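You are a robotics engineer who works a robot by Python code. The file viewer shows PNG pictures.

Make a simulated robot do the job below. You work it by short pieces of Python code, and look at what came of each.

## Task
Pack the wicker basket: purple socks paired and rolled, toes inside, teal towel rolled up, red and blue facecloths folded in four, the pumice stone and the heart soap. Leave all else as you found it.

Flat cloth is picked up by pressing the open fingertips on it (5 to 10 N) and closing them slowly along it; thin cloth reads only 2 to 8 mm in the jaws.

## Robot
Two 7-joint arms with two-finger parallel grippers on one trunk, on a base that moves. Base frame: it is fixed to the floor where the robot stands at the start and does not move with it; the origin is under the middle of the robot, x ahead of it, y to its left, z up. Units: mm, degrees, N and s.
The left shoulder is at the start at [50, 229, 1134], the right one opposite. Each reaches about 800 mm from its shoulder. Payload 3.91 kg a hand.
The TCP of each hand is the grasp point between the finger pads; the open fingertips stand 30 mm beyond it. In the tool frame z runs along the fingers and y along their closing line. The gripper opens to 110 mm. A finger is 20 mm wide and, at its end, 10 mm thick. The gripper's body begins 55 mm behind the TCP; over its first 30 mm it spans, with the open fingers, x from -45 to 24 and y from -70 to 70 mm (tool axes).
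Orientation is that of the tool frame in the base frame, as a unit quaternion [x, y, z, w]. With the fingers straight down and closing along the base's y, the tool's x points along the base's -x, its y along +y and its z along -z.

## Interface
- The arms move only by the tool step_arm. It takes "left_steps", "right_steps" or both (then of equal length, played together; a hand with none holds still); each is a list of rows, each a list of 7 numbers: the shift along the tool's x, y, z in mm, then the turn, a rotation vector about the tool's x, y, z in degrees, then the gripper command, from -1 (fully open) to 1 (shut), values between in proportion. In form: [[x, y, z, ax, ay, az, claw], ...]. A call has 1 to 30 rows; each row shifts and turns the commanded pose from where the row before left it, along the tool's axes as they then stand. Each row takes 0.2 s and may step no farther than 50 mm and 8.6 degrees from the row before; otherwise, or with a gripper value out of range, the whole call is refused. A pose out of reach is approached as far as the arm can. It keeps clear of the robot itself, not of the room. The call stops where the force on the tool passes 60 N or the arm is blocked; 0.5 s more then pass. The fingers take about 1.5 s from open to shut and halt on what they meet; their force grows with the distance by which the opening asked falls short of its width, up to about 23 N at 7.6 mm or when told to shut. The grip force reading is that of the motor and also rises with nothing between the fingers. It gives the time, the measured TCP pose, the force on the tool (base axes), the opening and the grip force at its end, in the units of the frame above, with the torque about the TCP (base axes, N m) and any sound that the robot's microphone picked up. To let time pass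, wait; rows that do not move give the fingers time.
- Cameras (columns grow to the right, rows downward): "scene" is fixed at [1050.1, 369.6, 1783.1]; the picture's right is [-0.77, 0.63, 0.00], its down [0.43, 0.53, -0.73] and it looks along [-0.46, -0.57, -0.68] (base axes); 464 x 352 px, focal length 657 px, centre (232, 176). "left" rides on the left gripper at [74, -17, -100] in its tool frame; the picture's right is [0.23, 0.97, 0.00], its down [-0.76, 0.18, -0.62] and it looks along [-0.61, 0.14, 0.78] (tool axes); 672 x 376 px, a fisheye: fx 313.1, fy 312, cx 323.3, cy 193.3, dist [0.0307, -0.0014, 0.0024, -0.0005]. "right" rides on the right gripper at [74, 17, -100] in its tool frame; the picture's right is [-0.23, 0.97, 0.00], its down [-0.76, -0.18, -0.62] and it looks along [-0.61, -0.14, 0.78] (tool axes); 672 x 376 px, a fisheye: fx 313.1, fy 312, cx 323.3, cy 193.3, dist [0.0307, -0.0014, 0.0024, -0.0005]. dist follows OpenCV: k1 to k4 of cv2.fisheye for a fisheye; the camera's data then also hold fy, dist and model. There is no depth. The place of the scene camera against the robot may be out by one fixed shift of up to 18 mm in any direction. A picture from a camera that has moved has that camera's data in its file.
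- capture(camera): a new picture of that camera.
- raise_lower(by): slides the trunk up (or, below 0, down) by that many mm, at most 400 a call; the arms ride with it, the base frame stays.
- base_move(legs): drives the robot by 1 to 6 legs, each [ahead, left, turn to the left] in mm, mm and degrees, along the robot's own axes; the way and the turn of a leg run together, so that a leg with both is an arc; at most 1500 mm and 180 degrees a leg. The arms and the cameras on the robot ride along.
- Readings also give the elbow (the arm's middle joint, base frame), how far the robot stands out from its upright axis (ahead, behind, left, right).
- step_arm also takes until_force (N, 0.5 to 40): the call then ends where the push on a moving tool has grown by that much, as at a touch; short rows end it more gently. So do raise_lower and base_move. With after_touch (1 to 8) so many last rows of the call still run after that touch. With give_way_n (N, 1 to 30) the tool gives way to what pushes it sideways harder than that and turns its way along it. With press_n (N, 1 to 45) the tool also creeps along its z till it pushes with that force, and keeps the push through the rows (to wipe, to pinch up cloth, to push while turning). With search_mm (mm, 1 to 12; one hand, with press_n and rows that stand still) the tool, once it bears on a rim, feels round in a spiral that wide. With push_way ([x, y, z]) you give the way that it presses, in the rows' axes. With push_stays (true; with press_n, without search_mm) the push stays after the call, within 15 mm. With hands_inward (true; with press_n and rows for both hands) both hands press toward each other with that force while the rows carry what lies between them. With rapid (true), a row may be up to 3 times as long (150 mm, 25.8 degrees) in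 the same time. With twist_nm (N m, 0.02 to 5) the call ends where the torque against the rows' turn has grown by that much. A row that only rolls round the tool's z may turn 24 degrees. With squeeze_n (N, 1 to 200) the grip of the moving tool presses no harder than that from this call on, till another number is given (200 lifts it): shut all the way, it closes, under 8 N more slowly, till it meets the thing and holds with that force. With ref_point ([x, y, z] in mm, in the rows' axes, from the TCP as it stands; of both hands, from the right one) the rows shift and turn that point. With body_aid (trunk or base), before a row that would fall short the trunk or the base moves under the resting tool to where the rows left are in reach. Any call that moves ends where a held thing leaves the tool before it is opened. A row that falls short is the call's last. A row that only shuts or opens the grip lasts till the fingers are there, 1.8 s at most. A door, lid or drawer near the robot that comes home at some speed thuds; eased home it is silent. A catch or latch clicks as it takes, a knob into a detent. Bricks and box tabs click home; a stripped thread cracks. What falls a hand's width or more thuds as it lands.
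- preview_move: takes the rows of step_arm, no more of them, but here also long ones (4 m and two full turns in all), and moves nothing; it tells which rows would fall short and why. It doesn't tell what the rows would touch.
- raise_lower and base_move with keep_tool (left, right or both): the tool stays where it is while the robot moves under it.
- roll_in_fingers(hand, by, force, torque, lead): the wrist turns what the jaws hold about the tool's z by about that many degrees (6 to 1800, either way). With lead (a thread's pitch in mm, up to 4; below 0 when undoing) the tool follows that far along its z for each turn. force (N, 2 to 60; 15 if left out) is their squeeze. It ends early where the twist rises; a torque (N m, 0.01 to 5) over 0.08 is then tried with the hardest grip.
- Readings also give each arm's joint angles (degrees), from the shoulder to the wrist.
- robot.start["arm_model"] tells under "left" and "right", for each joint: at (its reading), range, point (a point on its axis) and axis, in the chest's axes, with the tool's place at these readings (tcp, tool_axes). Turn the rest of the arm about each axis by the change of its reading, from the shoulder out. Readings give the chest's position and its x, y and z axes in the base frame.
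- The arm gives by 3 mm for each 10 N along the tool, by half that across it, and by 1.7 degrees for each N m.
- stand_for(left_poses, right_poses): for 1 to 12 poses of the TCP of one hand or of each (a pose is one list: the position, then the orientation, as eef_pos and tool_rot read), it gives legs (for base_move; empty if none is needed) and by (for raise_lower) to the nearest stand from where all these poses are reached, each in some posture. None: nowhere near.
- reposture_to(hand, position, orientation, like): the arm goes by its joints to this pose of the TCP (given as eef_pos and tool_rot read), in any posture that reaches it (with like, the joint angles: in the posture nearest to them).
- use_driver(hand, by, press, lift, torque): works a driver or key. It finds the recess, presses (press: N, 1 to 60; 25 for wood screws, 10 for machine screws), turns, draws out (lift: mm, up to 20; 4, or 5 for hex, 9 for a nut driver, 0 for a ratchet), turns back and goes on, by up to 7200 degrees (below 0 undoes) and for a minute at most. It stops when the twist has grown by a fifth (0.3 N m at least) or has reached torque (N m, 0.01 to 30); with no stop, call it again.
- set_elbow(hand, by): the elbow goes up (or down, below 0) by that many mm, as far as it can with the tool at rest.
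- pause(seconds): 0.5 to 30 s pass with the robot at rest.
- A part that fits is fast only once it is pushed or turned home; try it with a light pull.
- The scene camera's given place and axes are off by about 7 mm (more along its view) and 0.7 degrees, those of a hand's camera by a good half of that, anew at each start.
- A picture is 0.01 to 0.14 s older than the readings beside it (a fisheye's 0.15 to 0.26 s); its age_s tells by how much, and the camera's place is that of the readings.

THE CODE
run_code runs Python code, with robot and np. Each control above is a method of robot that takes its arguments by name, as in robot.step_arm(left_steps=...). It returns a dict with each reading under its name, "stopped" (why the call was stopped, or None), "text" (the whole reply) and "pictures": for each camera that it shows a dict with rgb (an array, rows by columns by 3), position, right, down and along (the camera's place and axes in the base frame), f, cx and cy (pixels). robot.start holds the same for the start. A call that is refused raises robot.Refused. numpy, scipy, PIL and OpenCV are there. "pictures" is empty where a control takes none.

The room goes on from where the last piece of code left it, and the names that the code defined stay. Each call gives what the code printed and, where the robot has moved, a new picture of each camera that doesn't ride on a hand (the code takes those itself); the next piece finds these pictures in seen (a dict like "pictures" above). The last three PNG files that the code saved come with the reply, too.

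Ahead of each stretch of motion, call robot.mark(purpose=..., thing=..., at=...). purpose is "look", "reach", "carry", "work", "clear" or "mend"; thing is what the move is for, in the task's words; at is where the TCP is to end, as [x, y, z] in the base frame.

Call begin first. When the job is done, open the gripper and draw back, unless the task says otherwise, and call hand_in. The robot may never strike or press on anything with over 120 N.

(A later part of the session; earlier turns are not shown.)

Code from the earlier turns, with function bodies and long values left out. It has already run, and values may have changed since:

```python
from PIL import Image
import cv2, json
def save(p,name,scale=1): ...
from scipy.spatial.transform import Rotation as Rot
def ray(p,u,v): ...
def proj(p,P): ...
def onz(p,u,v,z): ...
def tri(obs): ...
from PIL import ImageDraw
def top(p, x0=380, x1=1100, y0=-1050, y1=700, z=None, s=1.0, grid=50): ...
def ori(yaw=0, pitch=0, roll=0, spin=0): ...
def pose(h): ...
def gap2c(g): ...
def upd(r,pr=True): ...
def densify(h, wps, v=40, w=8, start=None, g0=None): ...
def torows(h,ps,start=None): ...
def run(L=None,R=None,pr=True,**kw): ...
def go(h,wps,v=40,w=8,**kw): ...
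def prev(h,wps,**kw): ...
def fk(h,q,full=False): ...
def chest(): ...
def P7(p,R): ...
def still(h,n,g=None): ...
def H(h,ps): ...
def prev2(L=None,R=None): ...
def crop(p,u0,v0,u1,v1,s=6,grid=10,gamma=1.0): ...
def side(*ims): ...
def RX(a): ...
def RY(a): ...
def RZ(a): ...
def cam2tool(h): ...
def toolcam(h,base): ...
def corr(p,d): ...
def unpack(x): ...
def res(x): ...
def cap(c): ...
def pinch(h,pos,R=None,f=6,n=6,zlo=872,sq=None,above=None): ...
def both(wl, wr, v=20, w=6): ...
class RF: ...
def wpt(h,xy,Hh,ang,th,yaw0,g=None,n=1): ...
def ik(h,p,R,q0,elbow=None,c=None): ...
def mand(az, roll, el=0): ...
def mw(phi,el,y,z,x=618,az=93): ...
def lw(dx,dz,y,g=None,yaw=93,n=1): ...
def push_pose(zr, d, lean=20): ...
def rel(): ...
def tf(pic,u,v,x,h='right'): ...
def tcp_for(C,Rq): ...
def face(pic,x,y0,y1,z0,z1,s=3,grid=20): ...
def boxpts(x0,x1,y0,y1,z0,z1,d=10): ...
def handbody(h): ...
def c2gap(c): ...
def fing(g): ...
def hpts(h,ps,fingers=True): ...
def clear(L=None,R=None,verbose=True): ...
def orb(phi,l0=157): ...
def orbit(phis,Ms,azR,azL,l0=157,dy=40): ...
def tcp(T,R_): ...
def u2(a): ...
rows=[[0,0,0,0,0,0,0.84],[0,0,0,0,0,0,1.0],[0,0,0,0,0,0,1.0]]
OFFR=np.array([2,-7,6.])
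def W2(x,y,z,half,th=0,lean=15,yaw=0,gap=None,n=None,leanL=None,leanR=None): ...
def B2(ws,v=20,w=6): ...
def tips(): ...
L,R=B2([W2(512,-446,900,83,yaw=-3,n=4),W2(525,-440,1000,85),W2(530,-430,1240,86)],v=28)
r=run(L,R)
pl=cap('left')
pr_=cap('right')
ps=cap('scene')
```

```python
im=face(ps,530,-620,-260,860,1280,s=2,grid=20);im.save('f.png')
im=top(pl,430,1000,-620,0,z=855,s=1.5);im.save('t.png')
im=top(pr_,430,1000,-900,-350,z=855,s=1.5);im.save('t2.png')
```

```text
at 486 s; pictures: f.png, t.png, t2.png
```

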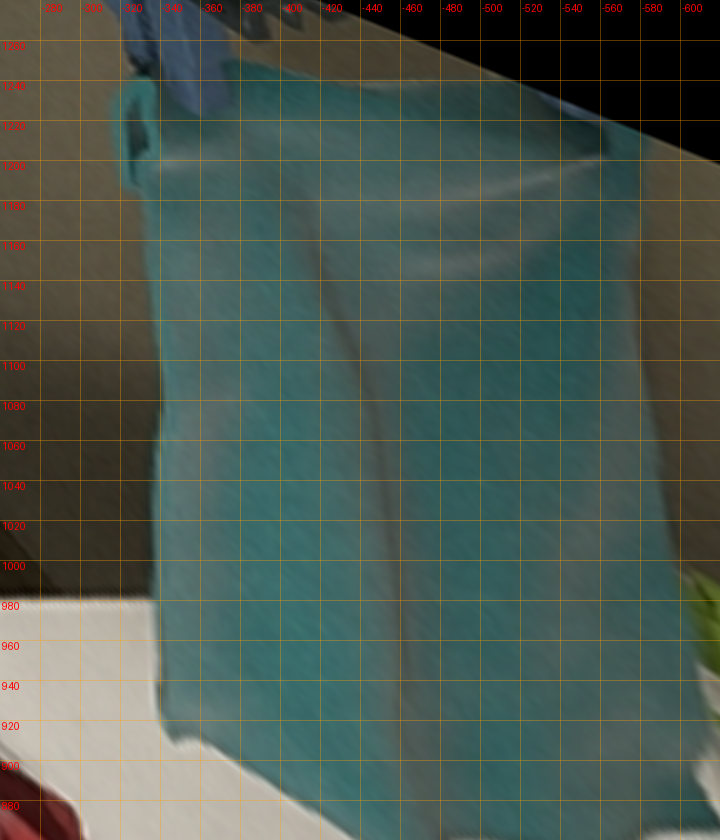

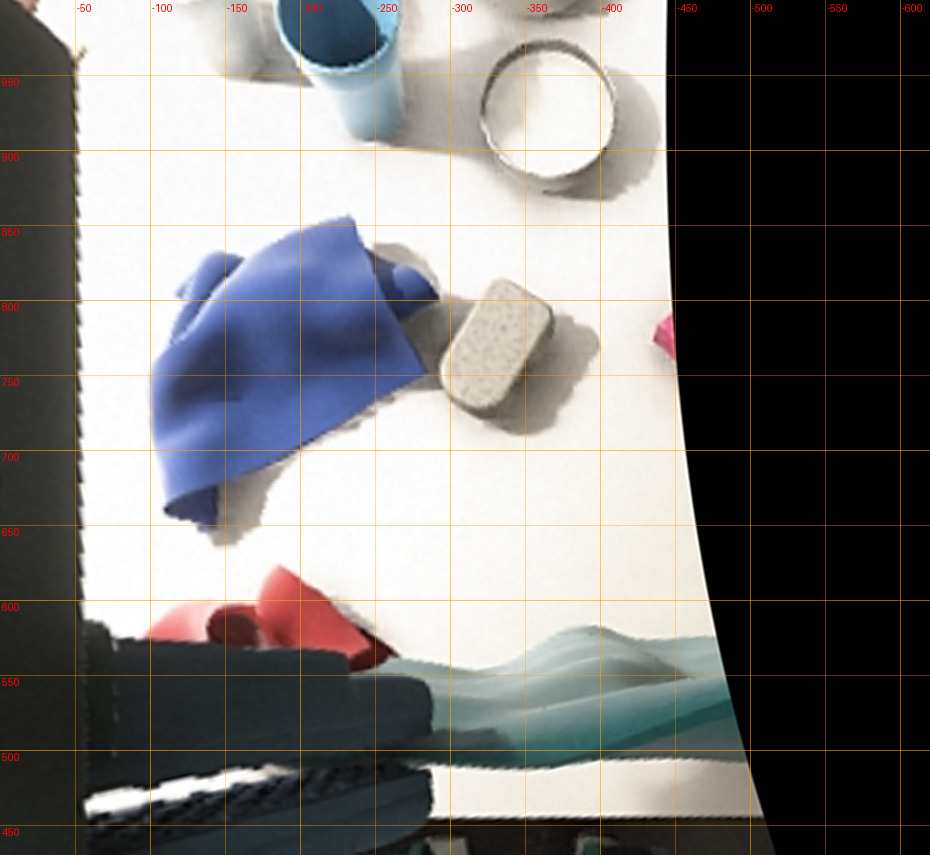

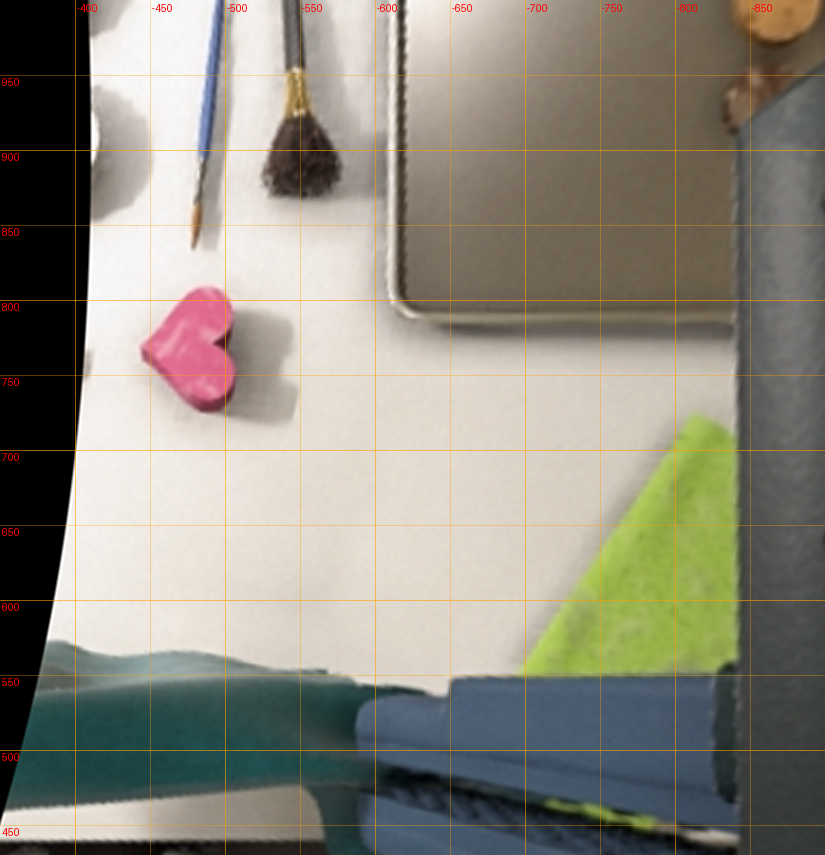

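```python
ZL=851  # left told contact height
YC=-465
def AP(xa,h,th,half=86,gap=None,n=None,d=12,lean=15,y=None):
    # pose by the apex of the held fold (d mm inside the fingertips)
    t=np.radians(th)
    return W2(xa+d*np.sin(t),YC if y is None else y,ZL+h-d*np.cos(t),half,th,lean,gap=gap,n=n)
ws=[AP(460,395,-12,y=-445),AP(432,350,-20,y=-455),AP(425,230,-22),AP(450,185,-22),AP(520,145,-18),AP(620,100,-10),AP(736,70,0)]
L,R=B2(ws,v=30,w=6);print(len(L));prev2(L,R);o=clear(L,R)
ws2=[AP(705,78,14),AP(672,72,28),AP(646,55,38),AP(628,38,44),AP(620,27,45)]
L2,R2=B2(ws+ws2,v=30,w=6);print(len(L2));prev2(L2,R2);o=clear(L2,R2)
```

```text
23
PREV every row is in reach
min hand-hand 42 (row 1), body over table L 128 R 128, basket 584 (row 22)
33
PREV every row is in reach
min hand-hand 42 (row 1), body over table L 19 R 19, basket 555 (row 32)
at 489 s; pictures: scene
```

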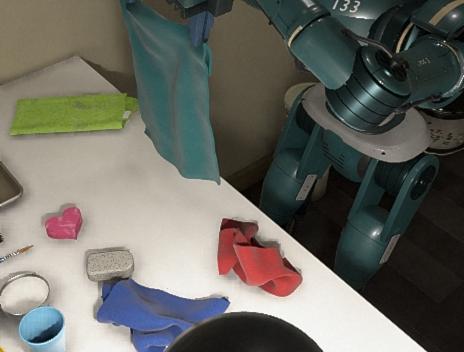

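```python
robot.mark(purpose='carry',thing='teal towel',at=[430,-465,1100])
ws=[AP(490,400,-8,y=-440),AP(440,398,-16,y=-452),AP(415,370,-22,y=-462),AP(410,280,-24),AP(420,215,-24)]
L,R=B2(ws,v=22,w=5);print(len(L))
if prev2(L,R):
    clear(L,R);r=run(L,R);tips()
    pl=cap('left'); pr_=cap('right'); ps=cap('scene')
    save(pl,'l.png',1.3); save(pr_,'r.png',1.3); save(ps,'s.png',2)
```

```text
15
PREV every row is in reach
min hand-hand 42 (row 1), body over table L 240 R 240, basket 611 (row 14)
t 492.4 stopped None
  left [ 427.  -370.8 1081.4] F [0.2, -1.4, -0.3] gap 4.4 gf 23.5 q [ 86  15 -79 113 -69  82  12]
  right [ 429.  -566.4 1086.6] F [-0.1, 2.4, -1.2] gap 4.4 gf 23.0 q [ 118   75 -111  129  -53   93  -34]
tips [ 415.3 -378.5 1054.9] [ 415.4 -551.8 1054. ] dist 173.3
at 492 s; pictures: scene, l.png, r.png, s.png
```

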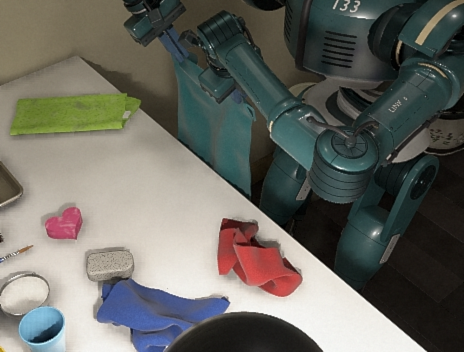

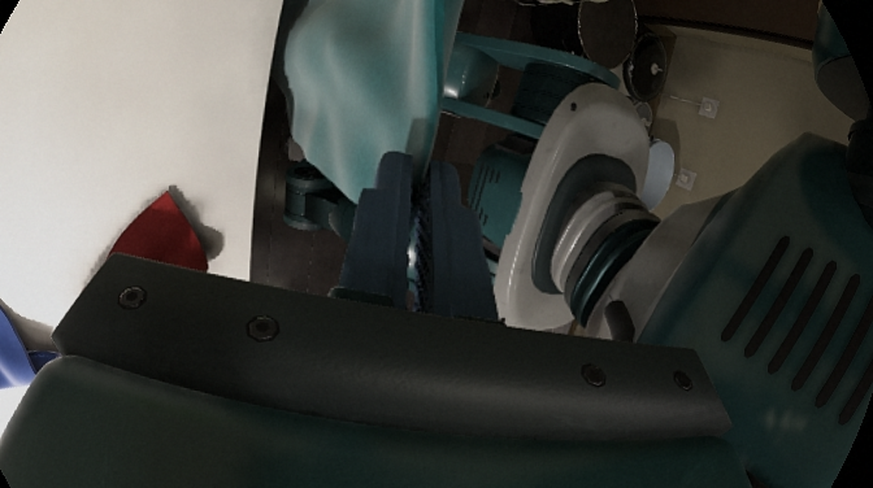

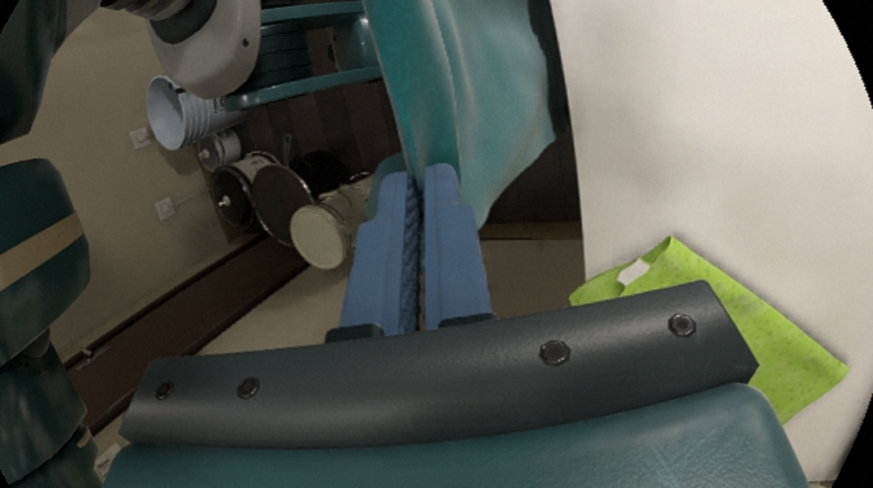

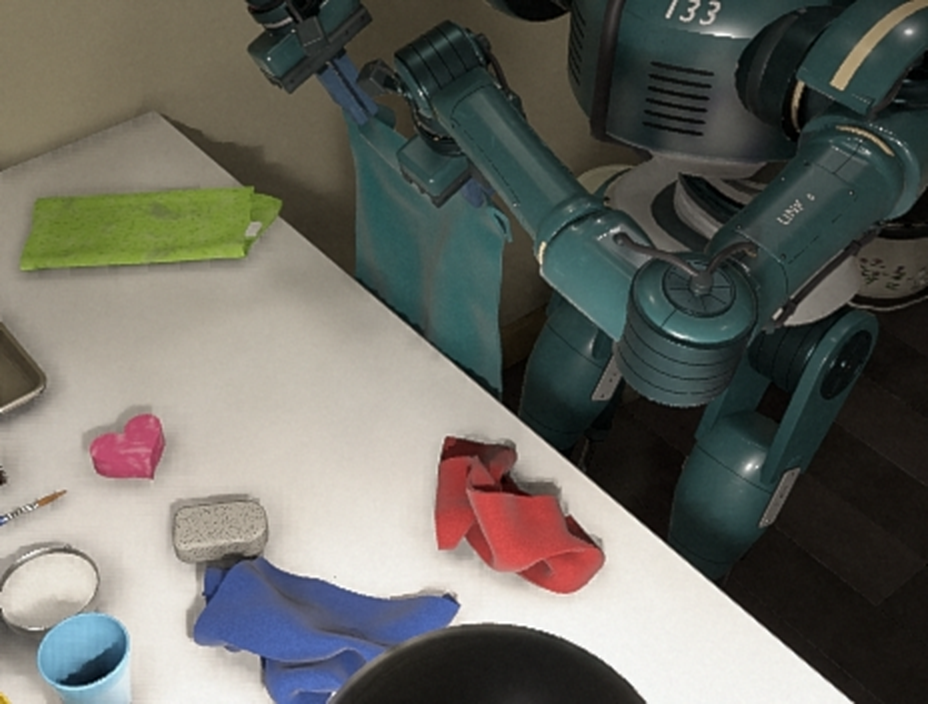

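```python
robot.mark(purpose='work',thing='teal towel',at=[736,-465,940])
ws=[AP(455,175,-22,half=85.5),AP(520,135,-18,half=85.5),AP(620,95,-10,half=85.5),AP(730,70,0,half=85.5)]
L,R=B2(ws,v=22,w=5);print(len(L))
if prev2(L,R):
    clear(L,R);r=run(L,R);tips()
    pl=cap('left'); pr_=cap('right'); ps=cap('scene')
    save(pl,'l.png',1.3); save(pr_,'r.png',1.3); save(ps,'s.png',2)
```

```text
17
PREV every row is in reach
min hand-hand 41 (row 4), body over table L 128 R 128, basket 584 (row 16)
t 496.5 stopped None
  left [ 728.9 -371.   935.6] F [0.0, -0.4, -0.4] gap 4.4 gf 23.5 q [ 80   0 -89  49 -88  73 -42]
  right [ 731.1 -566.9  942.2] F [0.0, 0.7, -0.5] gap 4.1 gf 23.6 q [  93   39 -112   68  -66   67  -68]
tips [ 728.6 -378.6  906.6] [ 728.9 -552.1  907.2] dist 173.5
at 496 s; pictures: scene, l.png, r.png, s.png
```

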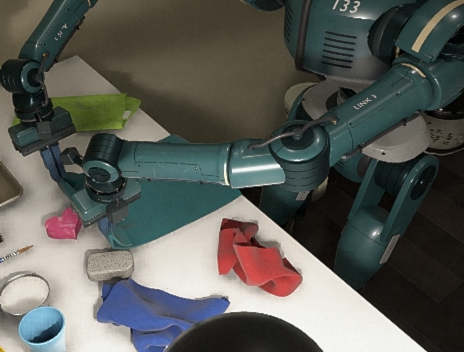

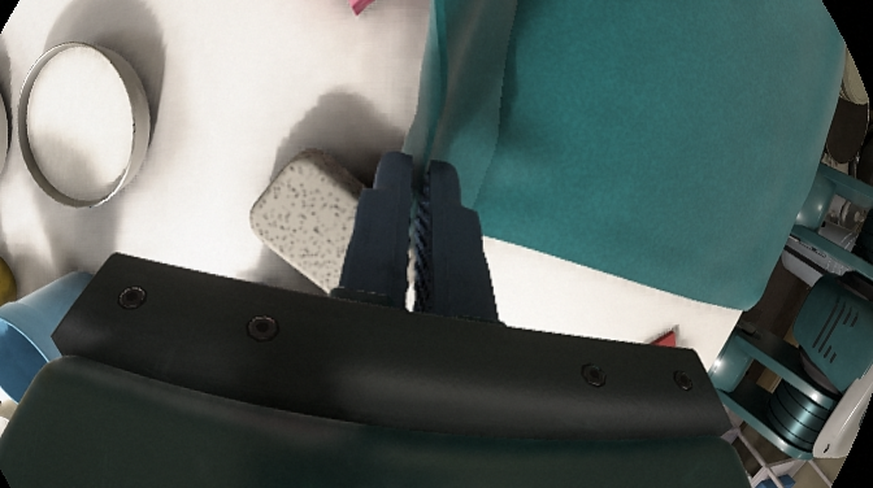

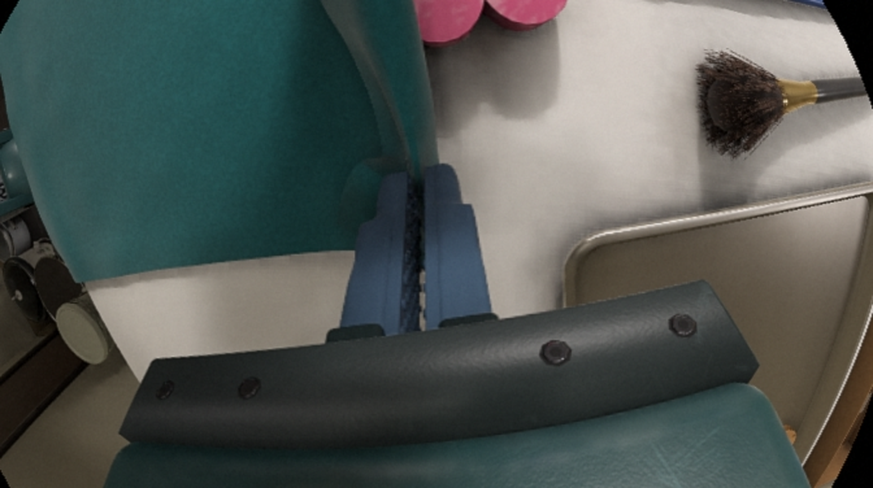

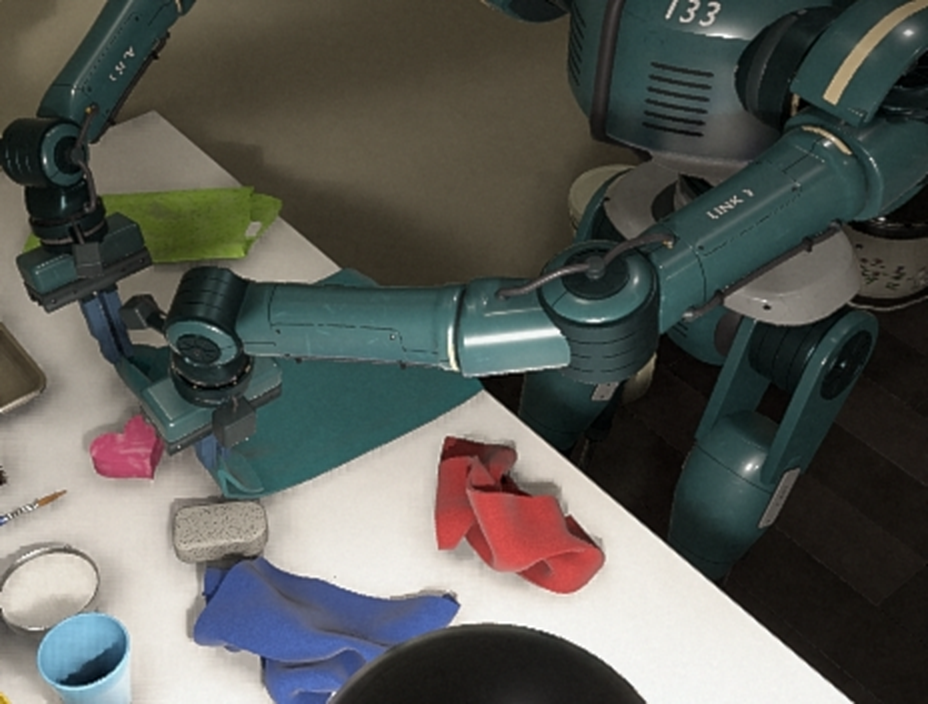

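```python
robot.mark(purpose='work',thing='teal towel',at=[640,-465,920])
h_=85.5
ws=[AP(712,84,15,half=h_),AP(690,86,32,half=h_),AP(668,77,44,half=h_),AP(650,64,46,half=h_),AP(636,48,46,half=h_)]
L,R=B2(ws,v=15,w=6);print(len(L))
if prev2(L,R):
    clear(L,R);r=run(L,R);tips()
    pl=cap('left'); pr_=cap('right'); ps=cap('scene')
    save(pl,'l.png',1.3); save(pr_,'r.png',1.3); crop(ps,60,130,240,270,s=5,gamma=0.7).save('s.png')
```

```text
12
PREV every row is in reach
min hand-hand 41 (row 3), body over table L 38 R 38, basket 559 (row 11)
t 499.3 stopped None
  left [ 623.6 -371.2  911.3] F [0.3, 0.4, -0.4] gap 4.4 gf 23.2 q [  76   13 -109  106 -160   70   19]
  right [ 626.  -564.9  917.3] F [0.1, -0.7, 0.4] gap 4.1 gf 22.8 q [  79   70 -112  122 -163   35   -4]
tips [ 644.6 -379.   891.3] [ 644.9 -550.3  891.2] dist 171.2
at 499 s; pictures: scene, l.png, r.png, s.png
```

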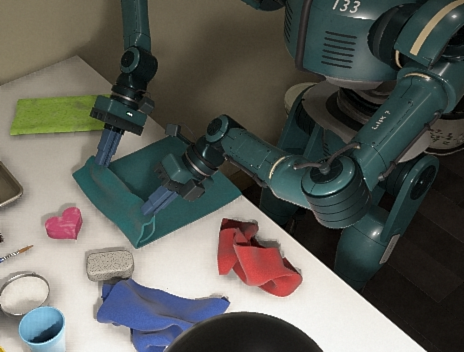

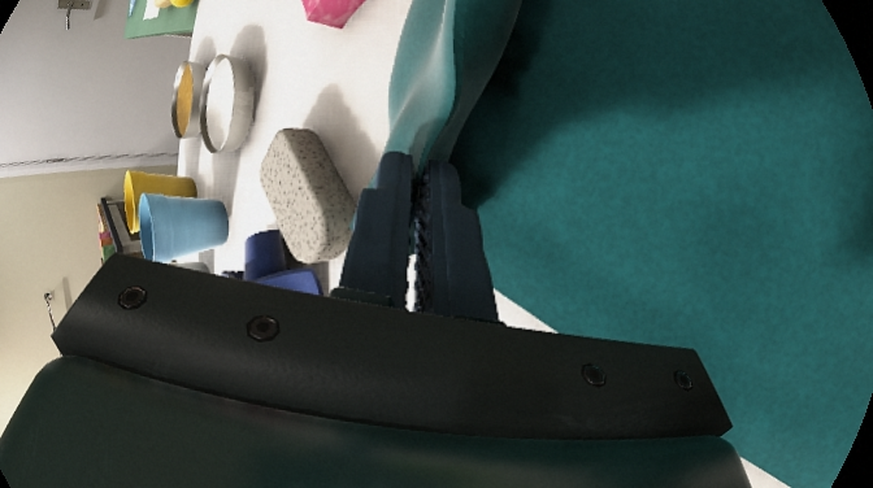

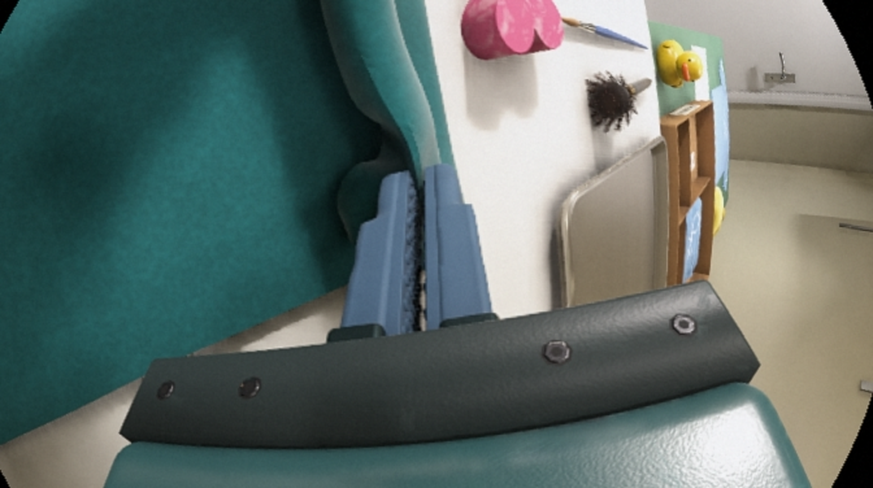

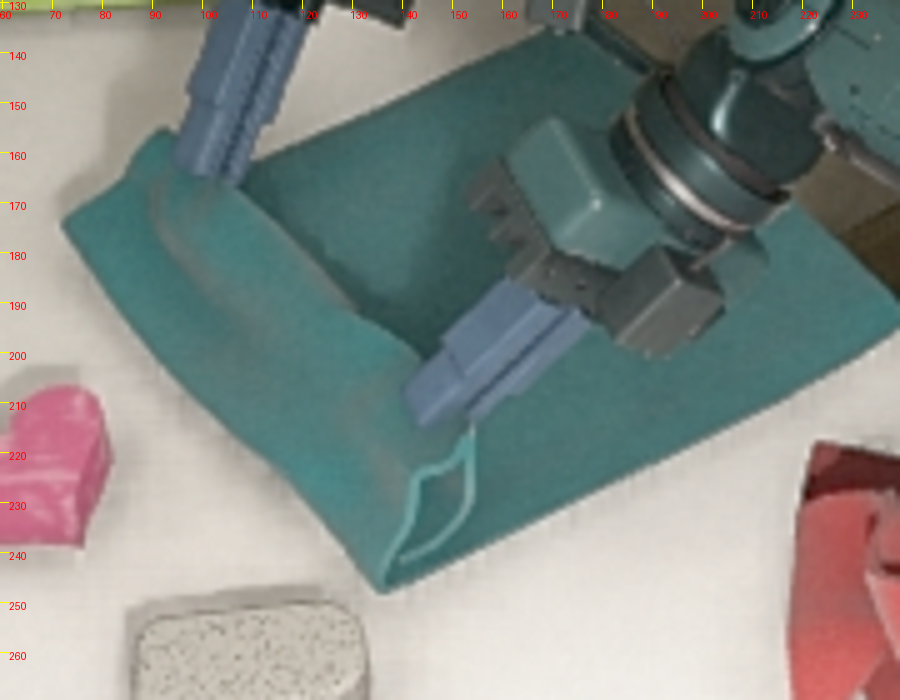

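```python
def facey(pic,y,x0,x1,z0,z1,s=6,grid=10,gamma=0.7):
    xs=np.arange(x1,x0,-1/s);zs=np.arange(z1,z0,-1/s);X,Z=np.meshgrid(xs,zs)
    uv=proj(pic,np.stack([X,np.full_like(X,y),Z],-1)).astype(np.float32)
    a=cv2.remap(pic['rgb'],uv[...,0],uv[...,1],cv2.INTER_CUBIC);a=(255*(a/255.)**gamma).astype(np.uint8)
    im=Image.fromarray(a);d=ImageDraw.Draw(im,'RGBA')
    for z in range(-(-z0//grid)*grid,z1,grid): d.line([(0,(z1-z)*s),(im.width,(z1-z)*s)],fill=(255,160,0,50));d.text((2,(z1-z)*s),str(z),fill=(255,0,0,255))
    for x in range(-(-x0//grid)*grid,x1,grid): d.line([((x1-x)*s,0),((x1-x)*s,im.height)],fill=(255,160,0,50));d.text(((x1-x)*s+2,2),str(x),fill=(255,0,0,255))
    return im
def avgcap(c,n=6):
    P=[cap(c) for i in range(n)];p=dict(P[-1]);p['rgb']=np.mean([q['rgb'] for q in P],0).astype(np.uint8);return p
ps=avgcap('scene')
print(onz(ps,200,217,856),onz(ps,150,241,856),onz(ps,137,247,858),onz(ps,72,175,860))
top(ps,430,800,-660,-290,z=856,s=2).save('t.png')
facey(ps,-343,590,730,840,930).save('f.png')
```

```text
[ 551.14881173 -341.37030975  856.        ] [ 660.74626174 -352.63779481  856.        ] [ 688.47760678 -354.35668424  858.        ] [ 684.08952476 -603.0361906   860.        ]
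at 499 s; pictures: t.png, f.png
```

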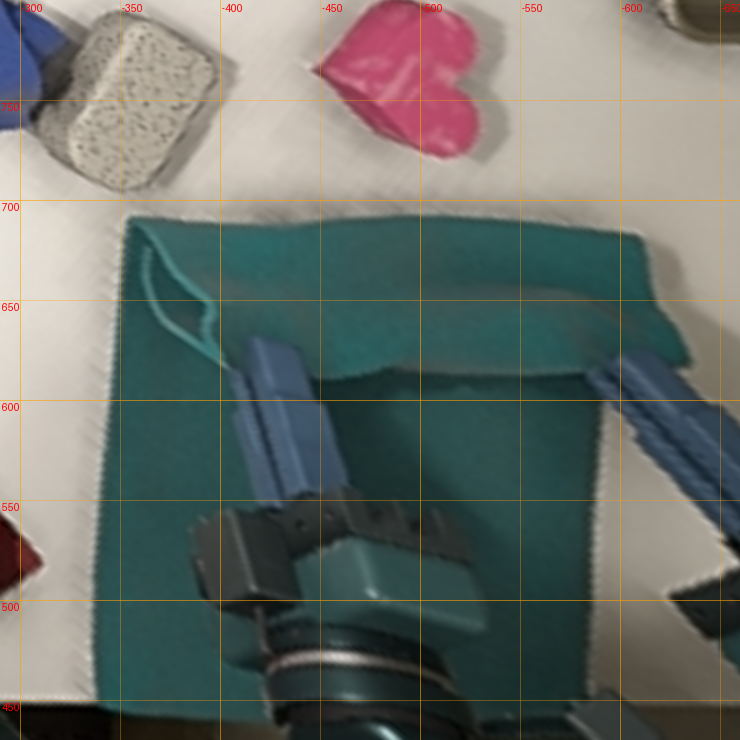

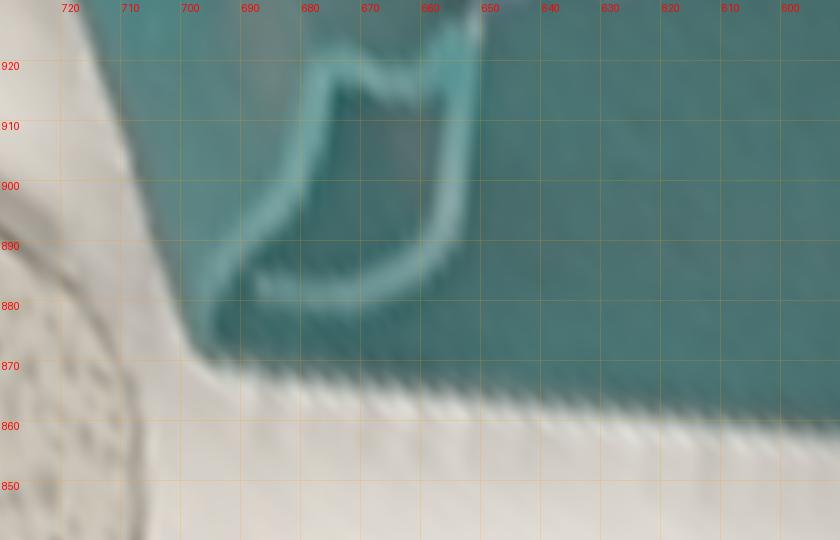

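```python
def TP(x,h,th,half=86,gap=None,n=None,lean=15,y=None,yaw=0):
    return W2(x,YC if y is None else y,ZL+h,half,th,lean,yaw=yaw,gap=gap,n=n)
robot.mark(purpose='work',thing='teal towel',at=[615,-467,895])
YC=-467
ws=[AP(629,34,46,half=h_),AP(626,27,46,half=h_)]
L,R=B2(ws,v=10,w=6);clear(L,R);r=run(L,R)
robot.mark(purpose='clear',thing='teal towel',at=[630,-467,960])
# open: keep the lower finger where it is
t=np.radians(46);cx,cz=np.cos(t),np.sin(t)
x0=626+12*np.sin(t);h0=27-12*np.cos(t)
ws=[TP(x0+9*cx,h0+9*cz,46,h_,gap=23,n=3),TP(x0+9*cx-16,h0+9*cz+8,46,h_,gap=26,n=2),TP(x0+9*cx-30,h0+9*cz+22,42,h_,gap=30,n=2),TP(615,70,25,h_,gap=45),TP(650,75,5,h_,gap=50)]
L,R=B2(ws,v=20,w=7);print(len(L))
if prev2(L,R):
    clear(L,R);r=run(L,R);tips()
    pl=cap('left'); pr_=cap('right'); ps=avgcap('scene',3)
    save(pl,'l.png',1.3); save(pr_,'r.png',1.3); crop(ps,60,130,240,270,s=5,gamma=0.7).save('s.png')
```

```text
min hand-hand 41 (row 0), body over table L 17 R 17, basket 557 (row 2)
t 500.5 stopped None
  left [ 614.1 -374.1  889.3] F [0.1, 0.3, 0.1] gap 4.4 gf 22.9 q [  74   12 -110  105 -164   70   21]
  right [ 615.9 -567.8  896.1] F [0.0, -0.6, 1.2] gap 4.1 gf 22.5 q [  54   72  -88  121 -164   35  -12]
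13
PREV every row is in reach
min hand-hand 41 (row 2), body over table L 19 R 19, basket 557 (row 0)
t 503.8 stopped None
  left [ 647.4 -374.2  954.7] F [0.3, 0.4, -0.4] gap 48.5 gf 0.1 q [ 81  11 -92  83 -98  70 -18]
  right [ 650.  -566.7  960.4] F [-0.1, 0.1, -0.1] gap 50.8 gf 0.1 q [ 77  57 -84  98 -89  72 -52]
tips [ 650.  -381.7  925.8] [ 650.6 -551.9  925.5] dist 170.2
at 504 s; pictures: scene, l.png, r.png, s.png
```

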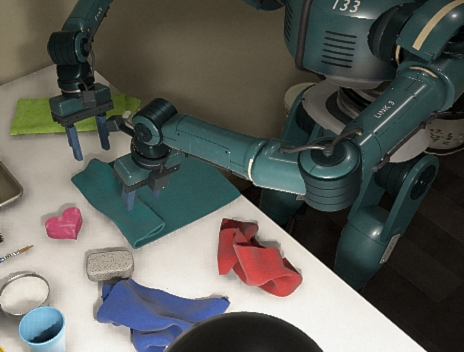

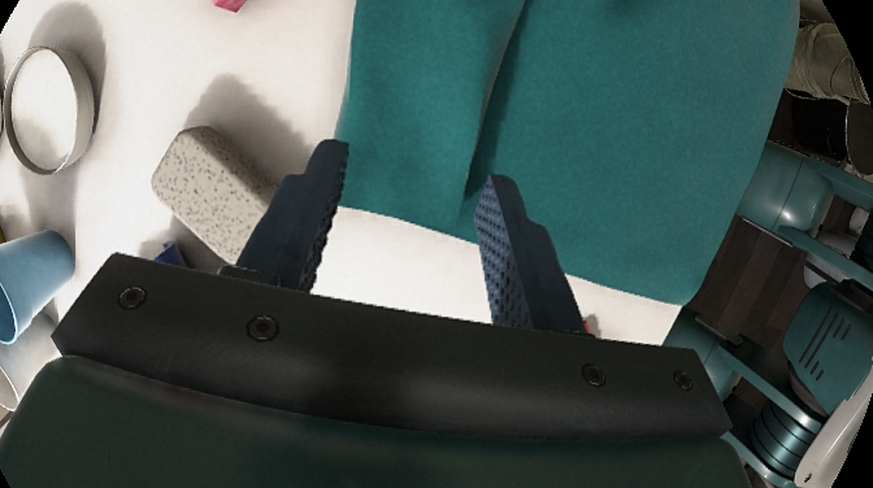

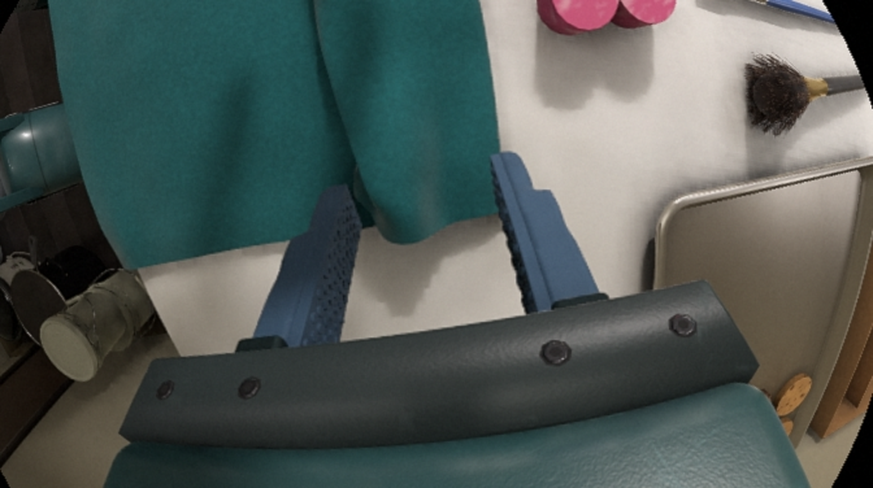

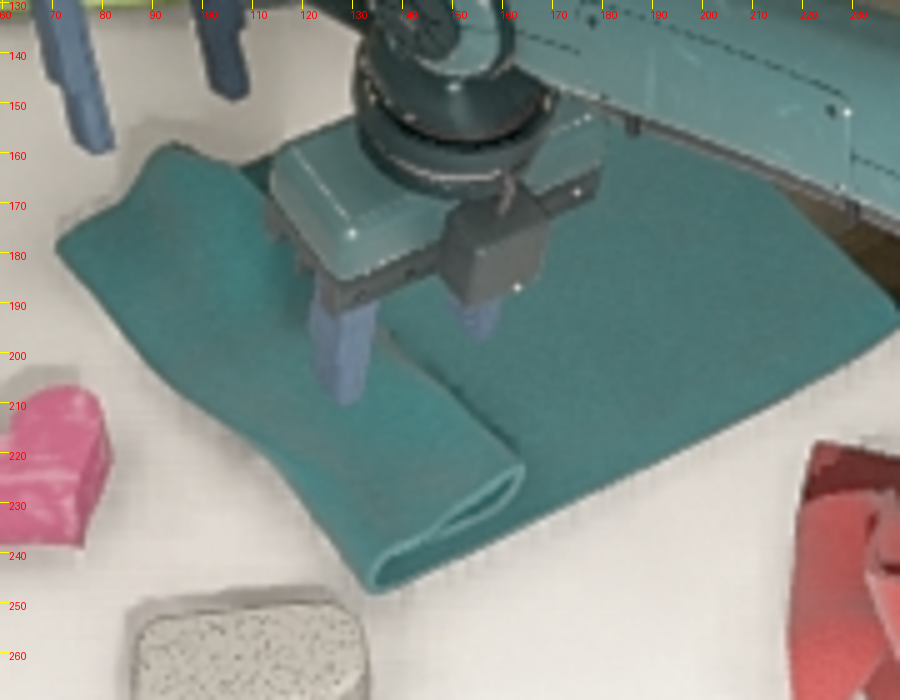

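```python
facey(ps,-353,590,730,840,910).save('f.png')
a=top(pl,560,760,-480,-300,z=865,s=3,grid=20);b=top(pr_,560,760,-630,-450,z=871,s=3,grid=20)
side(a,b).save('t.png')
top(ps,430,800,-660,-290,z=865,s=2).save('t2.png')
```

```text
at 504 s; pictures: f.png, t.png, t2.png
```

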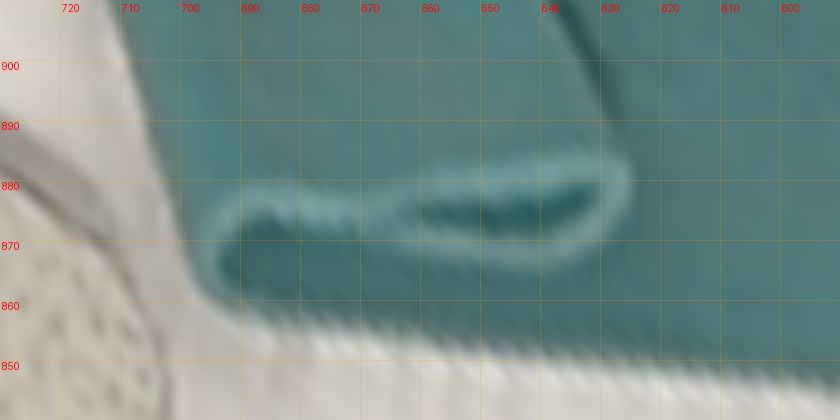

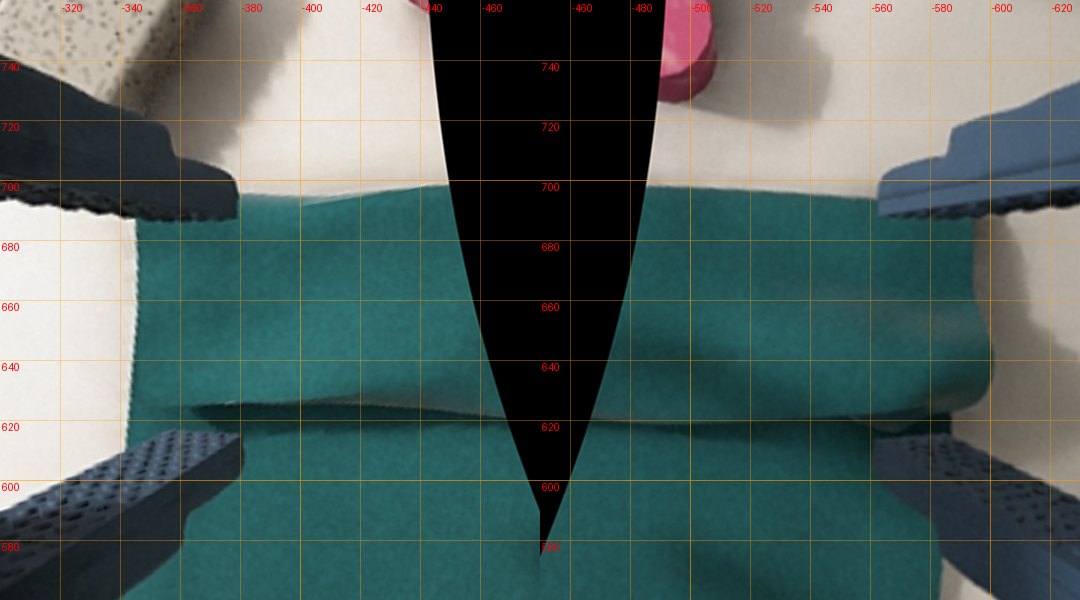

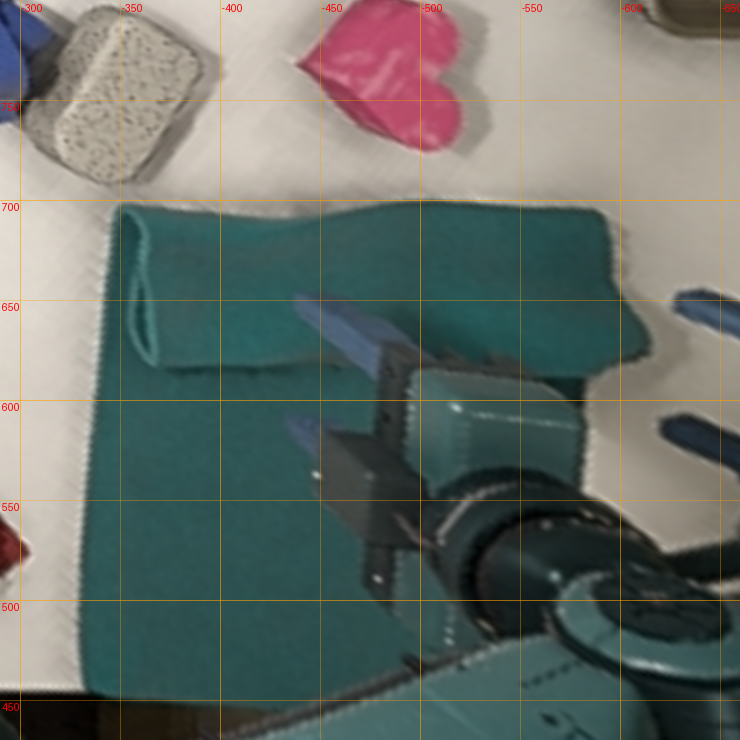

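```python
def RP(xr,hr,th,gap,half=70,lean=20,n=None,cmd=None,y=None,yaw=0):
    # pose by the rear (+x) finger's inner tip corner: x and the height of that finger's lowest corner
    t=np.radians(th);hl=10*np.sin(np.radians(lean))
    hi=hr+(10*np.sin(-t) if th<0 else 0)
    return TP(xr-gap/2*np.cos(t),hi-gap/2*np.sin(t)+hl,th,half,gap=gap if cmd is None else cmd,n=n,lean=lean,y=y,yaw=yaw)
YC=-465
ws=[RP(701,42,-3.2,88,n=4),RP(701,1.5,-3.2,88,n=4)]
sq=[RP(697,1.5,-4.5,64,n=3),RP(695,1.5,-6.5,40,n=3),RP(693,1.5,-10,20,n=3),RP(692,1.5,-12,14,n=1)]
L,R=B2(ws+sq,v=20,w=7);print(len(L));prev2(L,R);o=clear(L,R)
```

```text
18
PREV every row is in reach
min hand-hand 36 (row 8), body over table L 57 R 57, basket 562 (row 14)
at 504 s; pictures: scene
```

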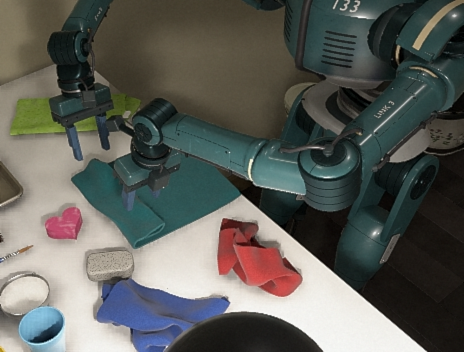

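```python
robot.mark(purpose='reach',thing='teal towel',at=[657,-465,888])
L,R=B2(ws,v=20,w=7);r=run(L,R)
pl0=cap('left'); pr0=cap('right')
robot.mark(purpose='work',thing='teal towel',at=[675,-465,888])
L,R=B2([RP(697,1.5,-4.5,64,n=3),RP(695,1.5,-6,46,n=3)],v=20,w=7);r=run(L,R)
pl=cap('left'); pr_=cap('right'); ps=avgcap('scene',3)
side(Image.fromarray(pl0['rgb']),Image.fromarray(pr0['rgb'])).save('a.png')
side(Image.fromarray(pl['rgb']),Image.fromarray(pr_['rgb'])).save('b.png')
crop(ps,60,130,240,270,s=5,gamma=0.7).save('s.png')
```

```text
t 505.9 stopped None
  left [ 658.3 -384.3  887. ] F [0.0, 0.4, -0.2] gap 88.3 gf 0.3 q [ 72   8 -90  68 -92  65 -31]
  right [ 659.7 -552.9  893.1] F [-0.4, 0.3, 0.0] gap 88.3 gf 0.1 q [ 71  50 -87  84 -82  70 -60]
t 507.6 stopped None
  left [ 675.2 -385.   887.5] F [-0.4, 0.6, 0.3] gap 45.1 gf 0.7 q [ 72   4 -88  59 -88  69 -37]
  right [ 677.5 -552.4  893.2] F [-0.4, 0.5, -0.3] gap 45.1 gf 0.5 q [ 72  45 -86  76 -79  73 -63]
at 508 s; pictures: scene, a.png, b.png, s.png
```

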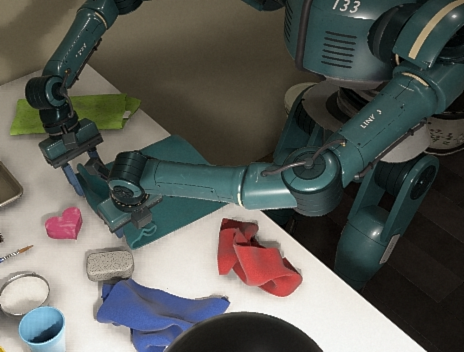

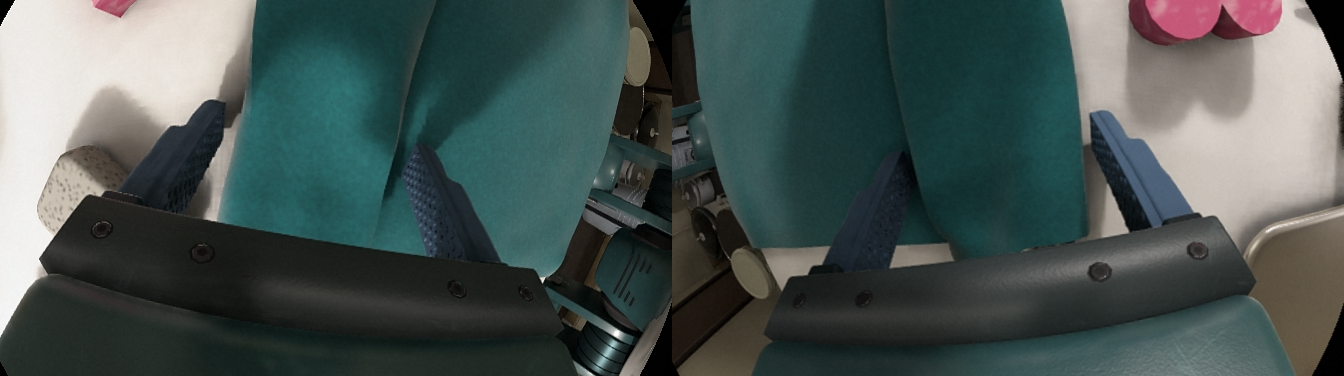

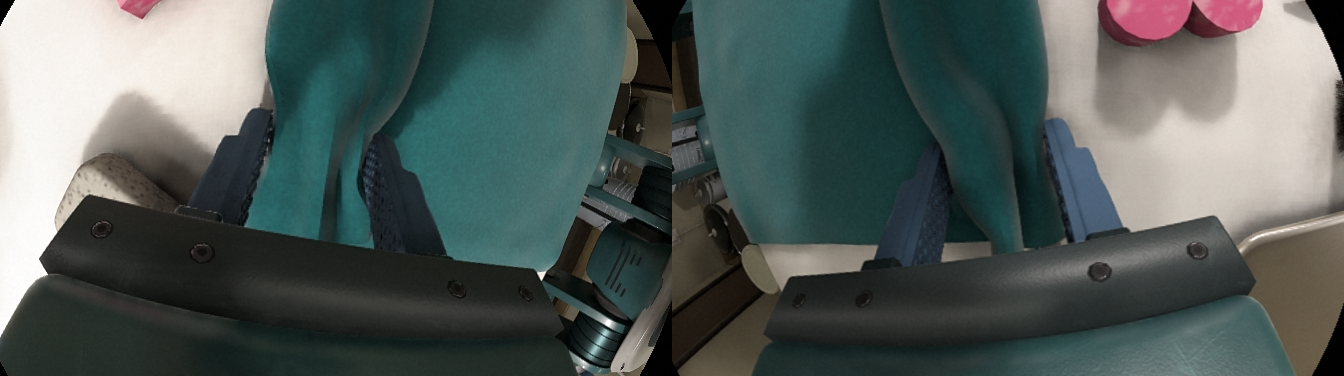

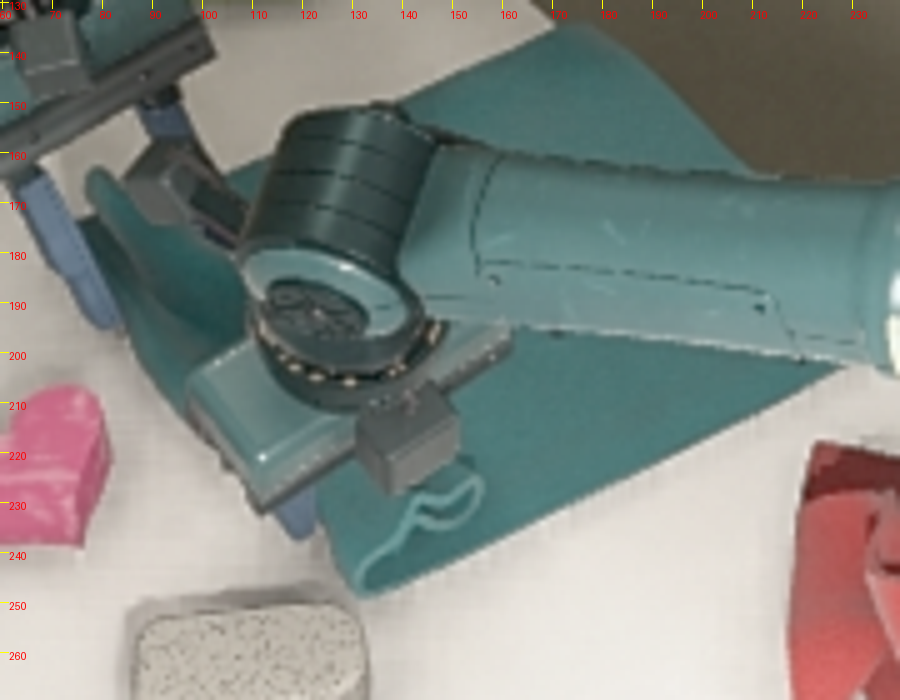

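```python
robot.mark(purpose='work',thing='teal towel',at=[678,-465,930])
L,R=B2([RP(695,2,-8.5,26,n=3),RP(694,2,-10,18,n=1)],v=20,w=7)
L.append((*L[-1][:2],1.0));R.append((*R[-1][:2],1.0));L.append(L[-1]);R.append(R[-1])
r=run(L,R);tips()
L,R=B2([TP(680,30,-5,71,lean=20,n=3),TP(675,52,0,72,lean=20,n=3)],v=20,w=7);r=run(L,R);tips()
pl=cap('left'); pr_=cap('right'); ps=avgcap('scene',3)
side(Image.fromarray(pl['rgb']),Image.fromarray(pr_['rgb'])).save('b.png')
crop(ps,60,130,240,270,s=5,gamma=0.7).save('s.png')
```

```text
t 510.1 stopped None
  left [ 690.1 -385.1  889.8] F [0.6, -0.8, 4.7] gap 14.0 gf 22.8 q [ 72   0 -86  49 -84  73 -44]
  right [ 692.2 -551.6  893.9] F [-0.1, 0.8, -0.1] gap 10.8 gf 21.3 q [ 73  40 -86  67 -76  78 -66]
tips [ 685.4 -395.5  862.1] [ 685.3 -534.2  860.2] dist 138.7
t 511.8 stopped None
  left [ 675. -383.  929.] F [0.5, -1.4, -0.6] gap 13.3 gf 21.9 q [ 77   8 -89  70 -92  68 -30]
  right [ 677.6 -553.9  936.7] F [-0.1, 1.8, -0.5] gap 10.6 gf 20.8 q [ 75  50 -85  85 -82  73 -59]
tips [ 674.8 -393.   900.7] [ 675.4 -536.8  902.4] dist 143.9
at 512 s; pictures: scene, b.png, s.png
```

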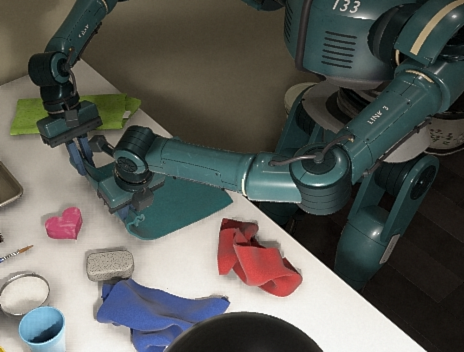

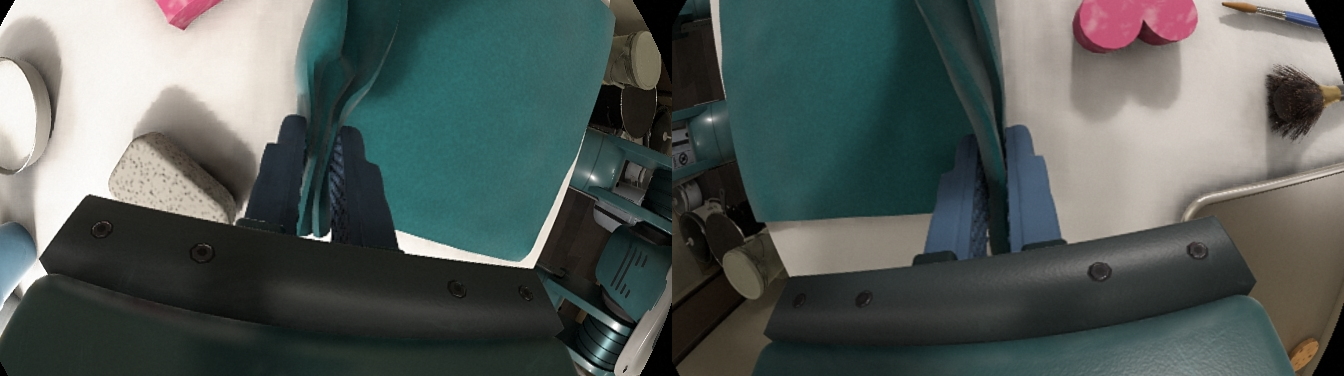

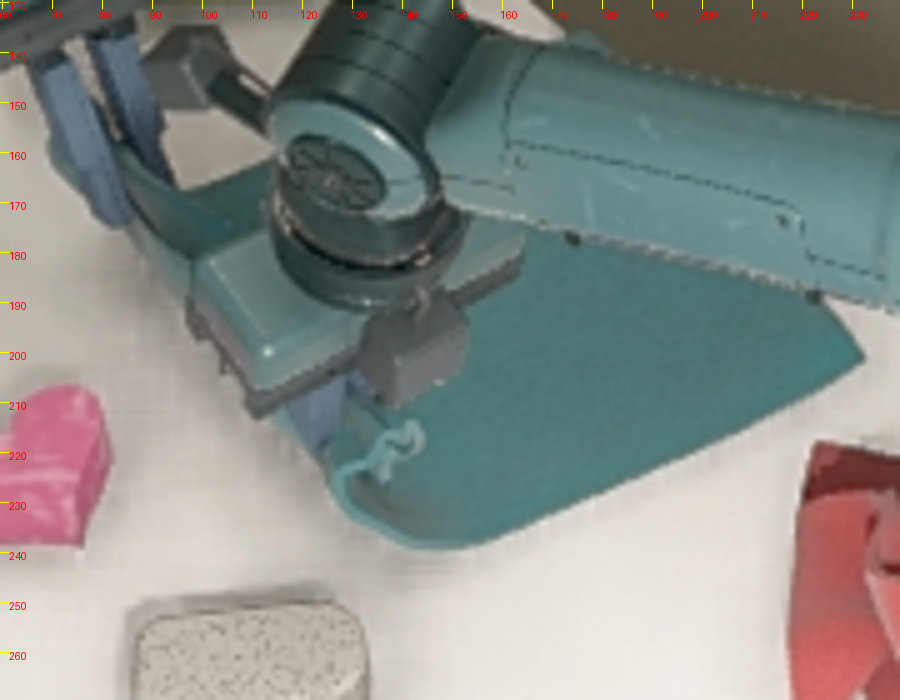

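```python
a=top(pl,430,760,-480,-300,z=855,s=2.5,grid=20);b=top(pr_,430,760,-630,-450,z=861,s=2.5,grid=20)
side(a,b).save('t.png')
side(crop(pl,240,0,440,260,s=3,gamma=0.6),crop(pr_,200,0,400,260,s=3,gamma=0.6)).save('b.png')
ps=avgcap('scene',8);facey(ps,-353,610,730,850,940,s=7).save('f.png')
```

```text
at 512 s; pictures: t.png, b.png, f.png
```

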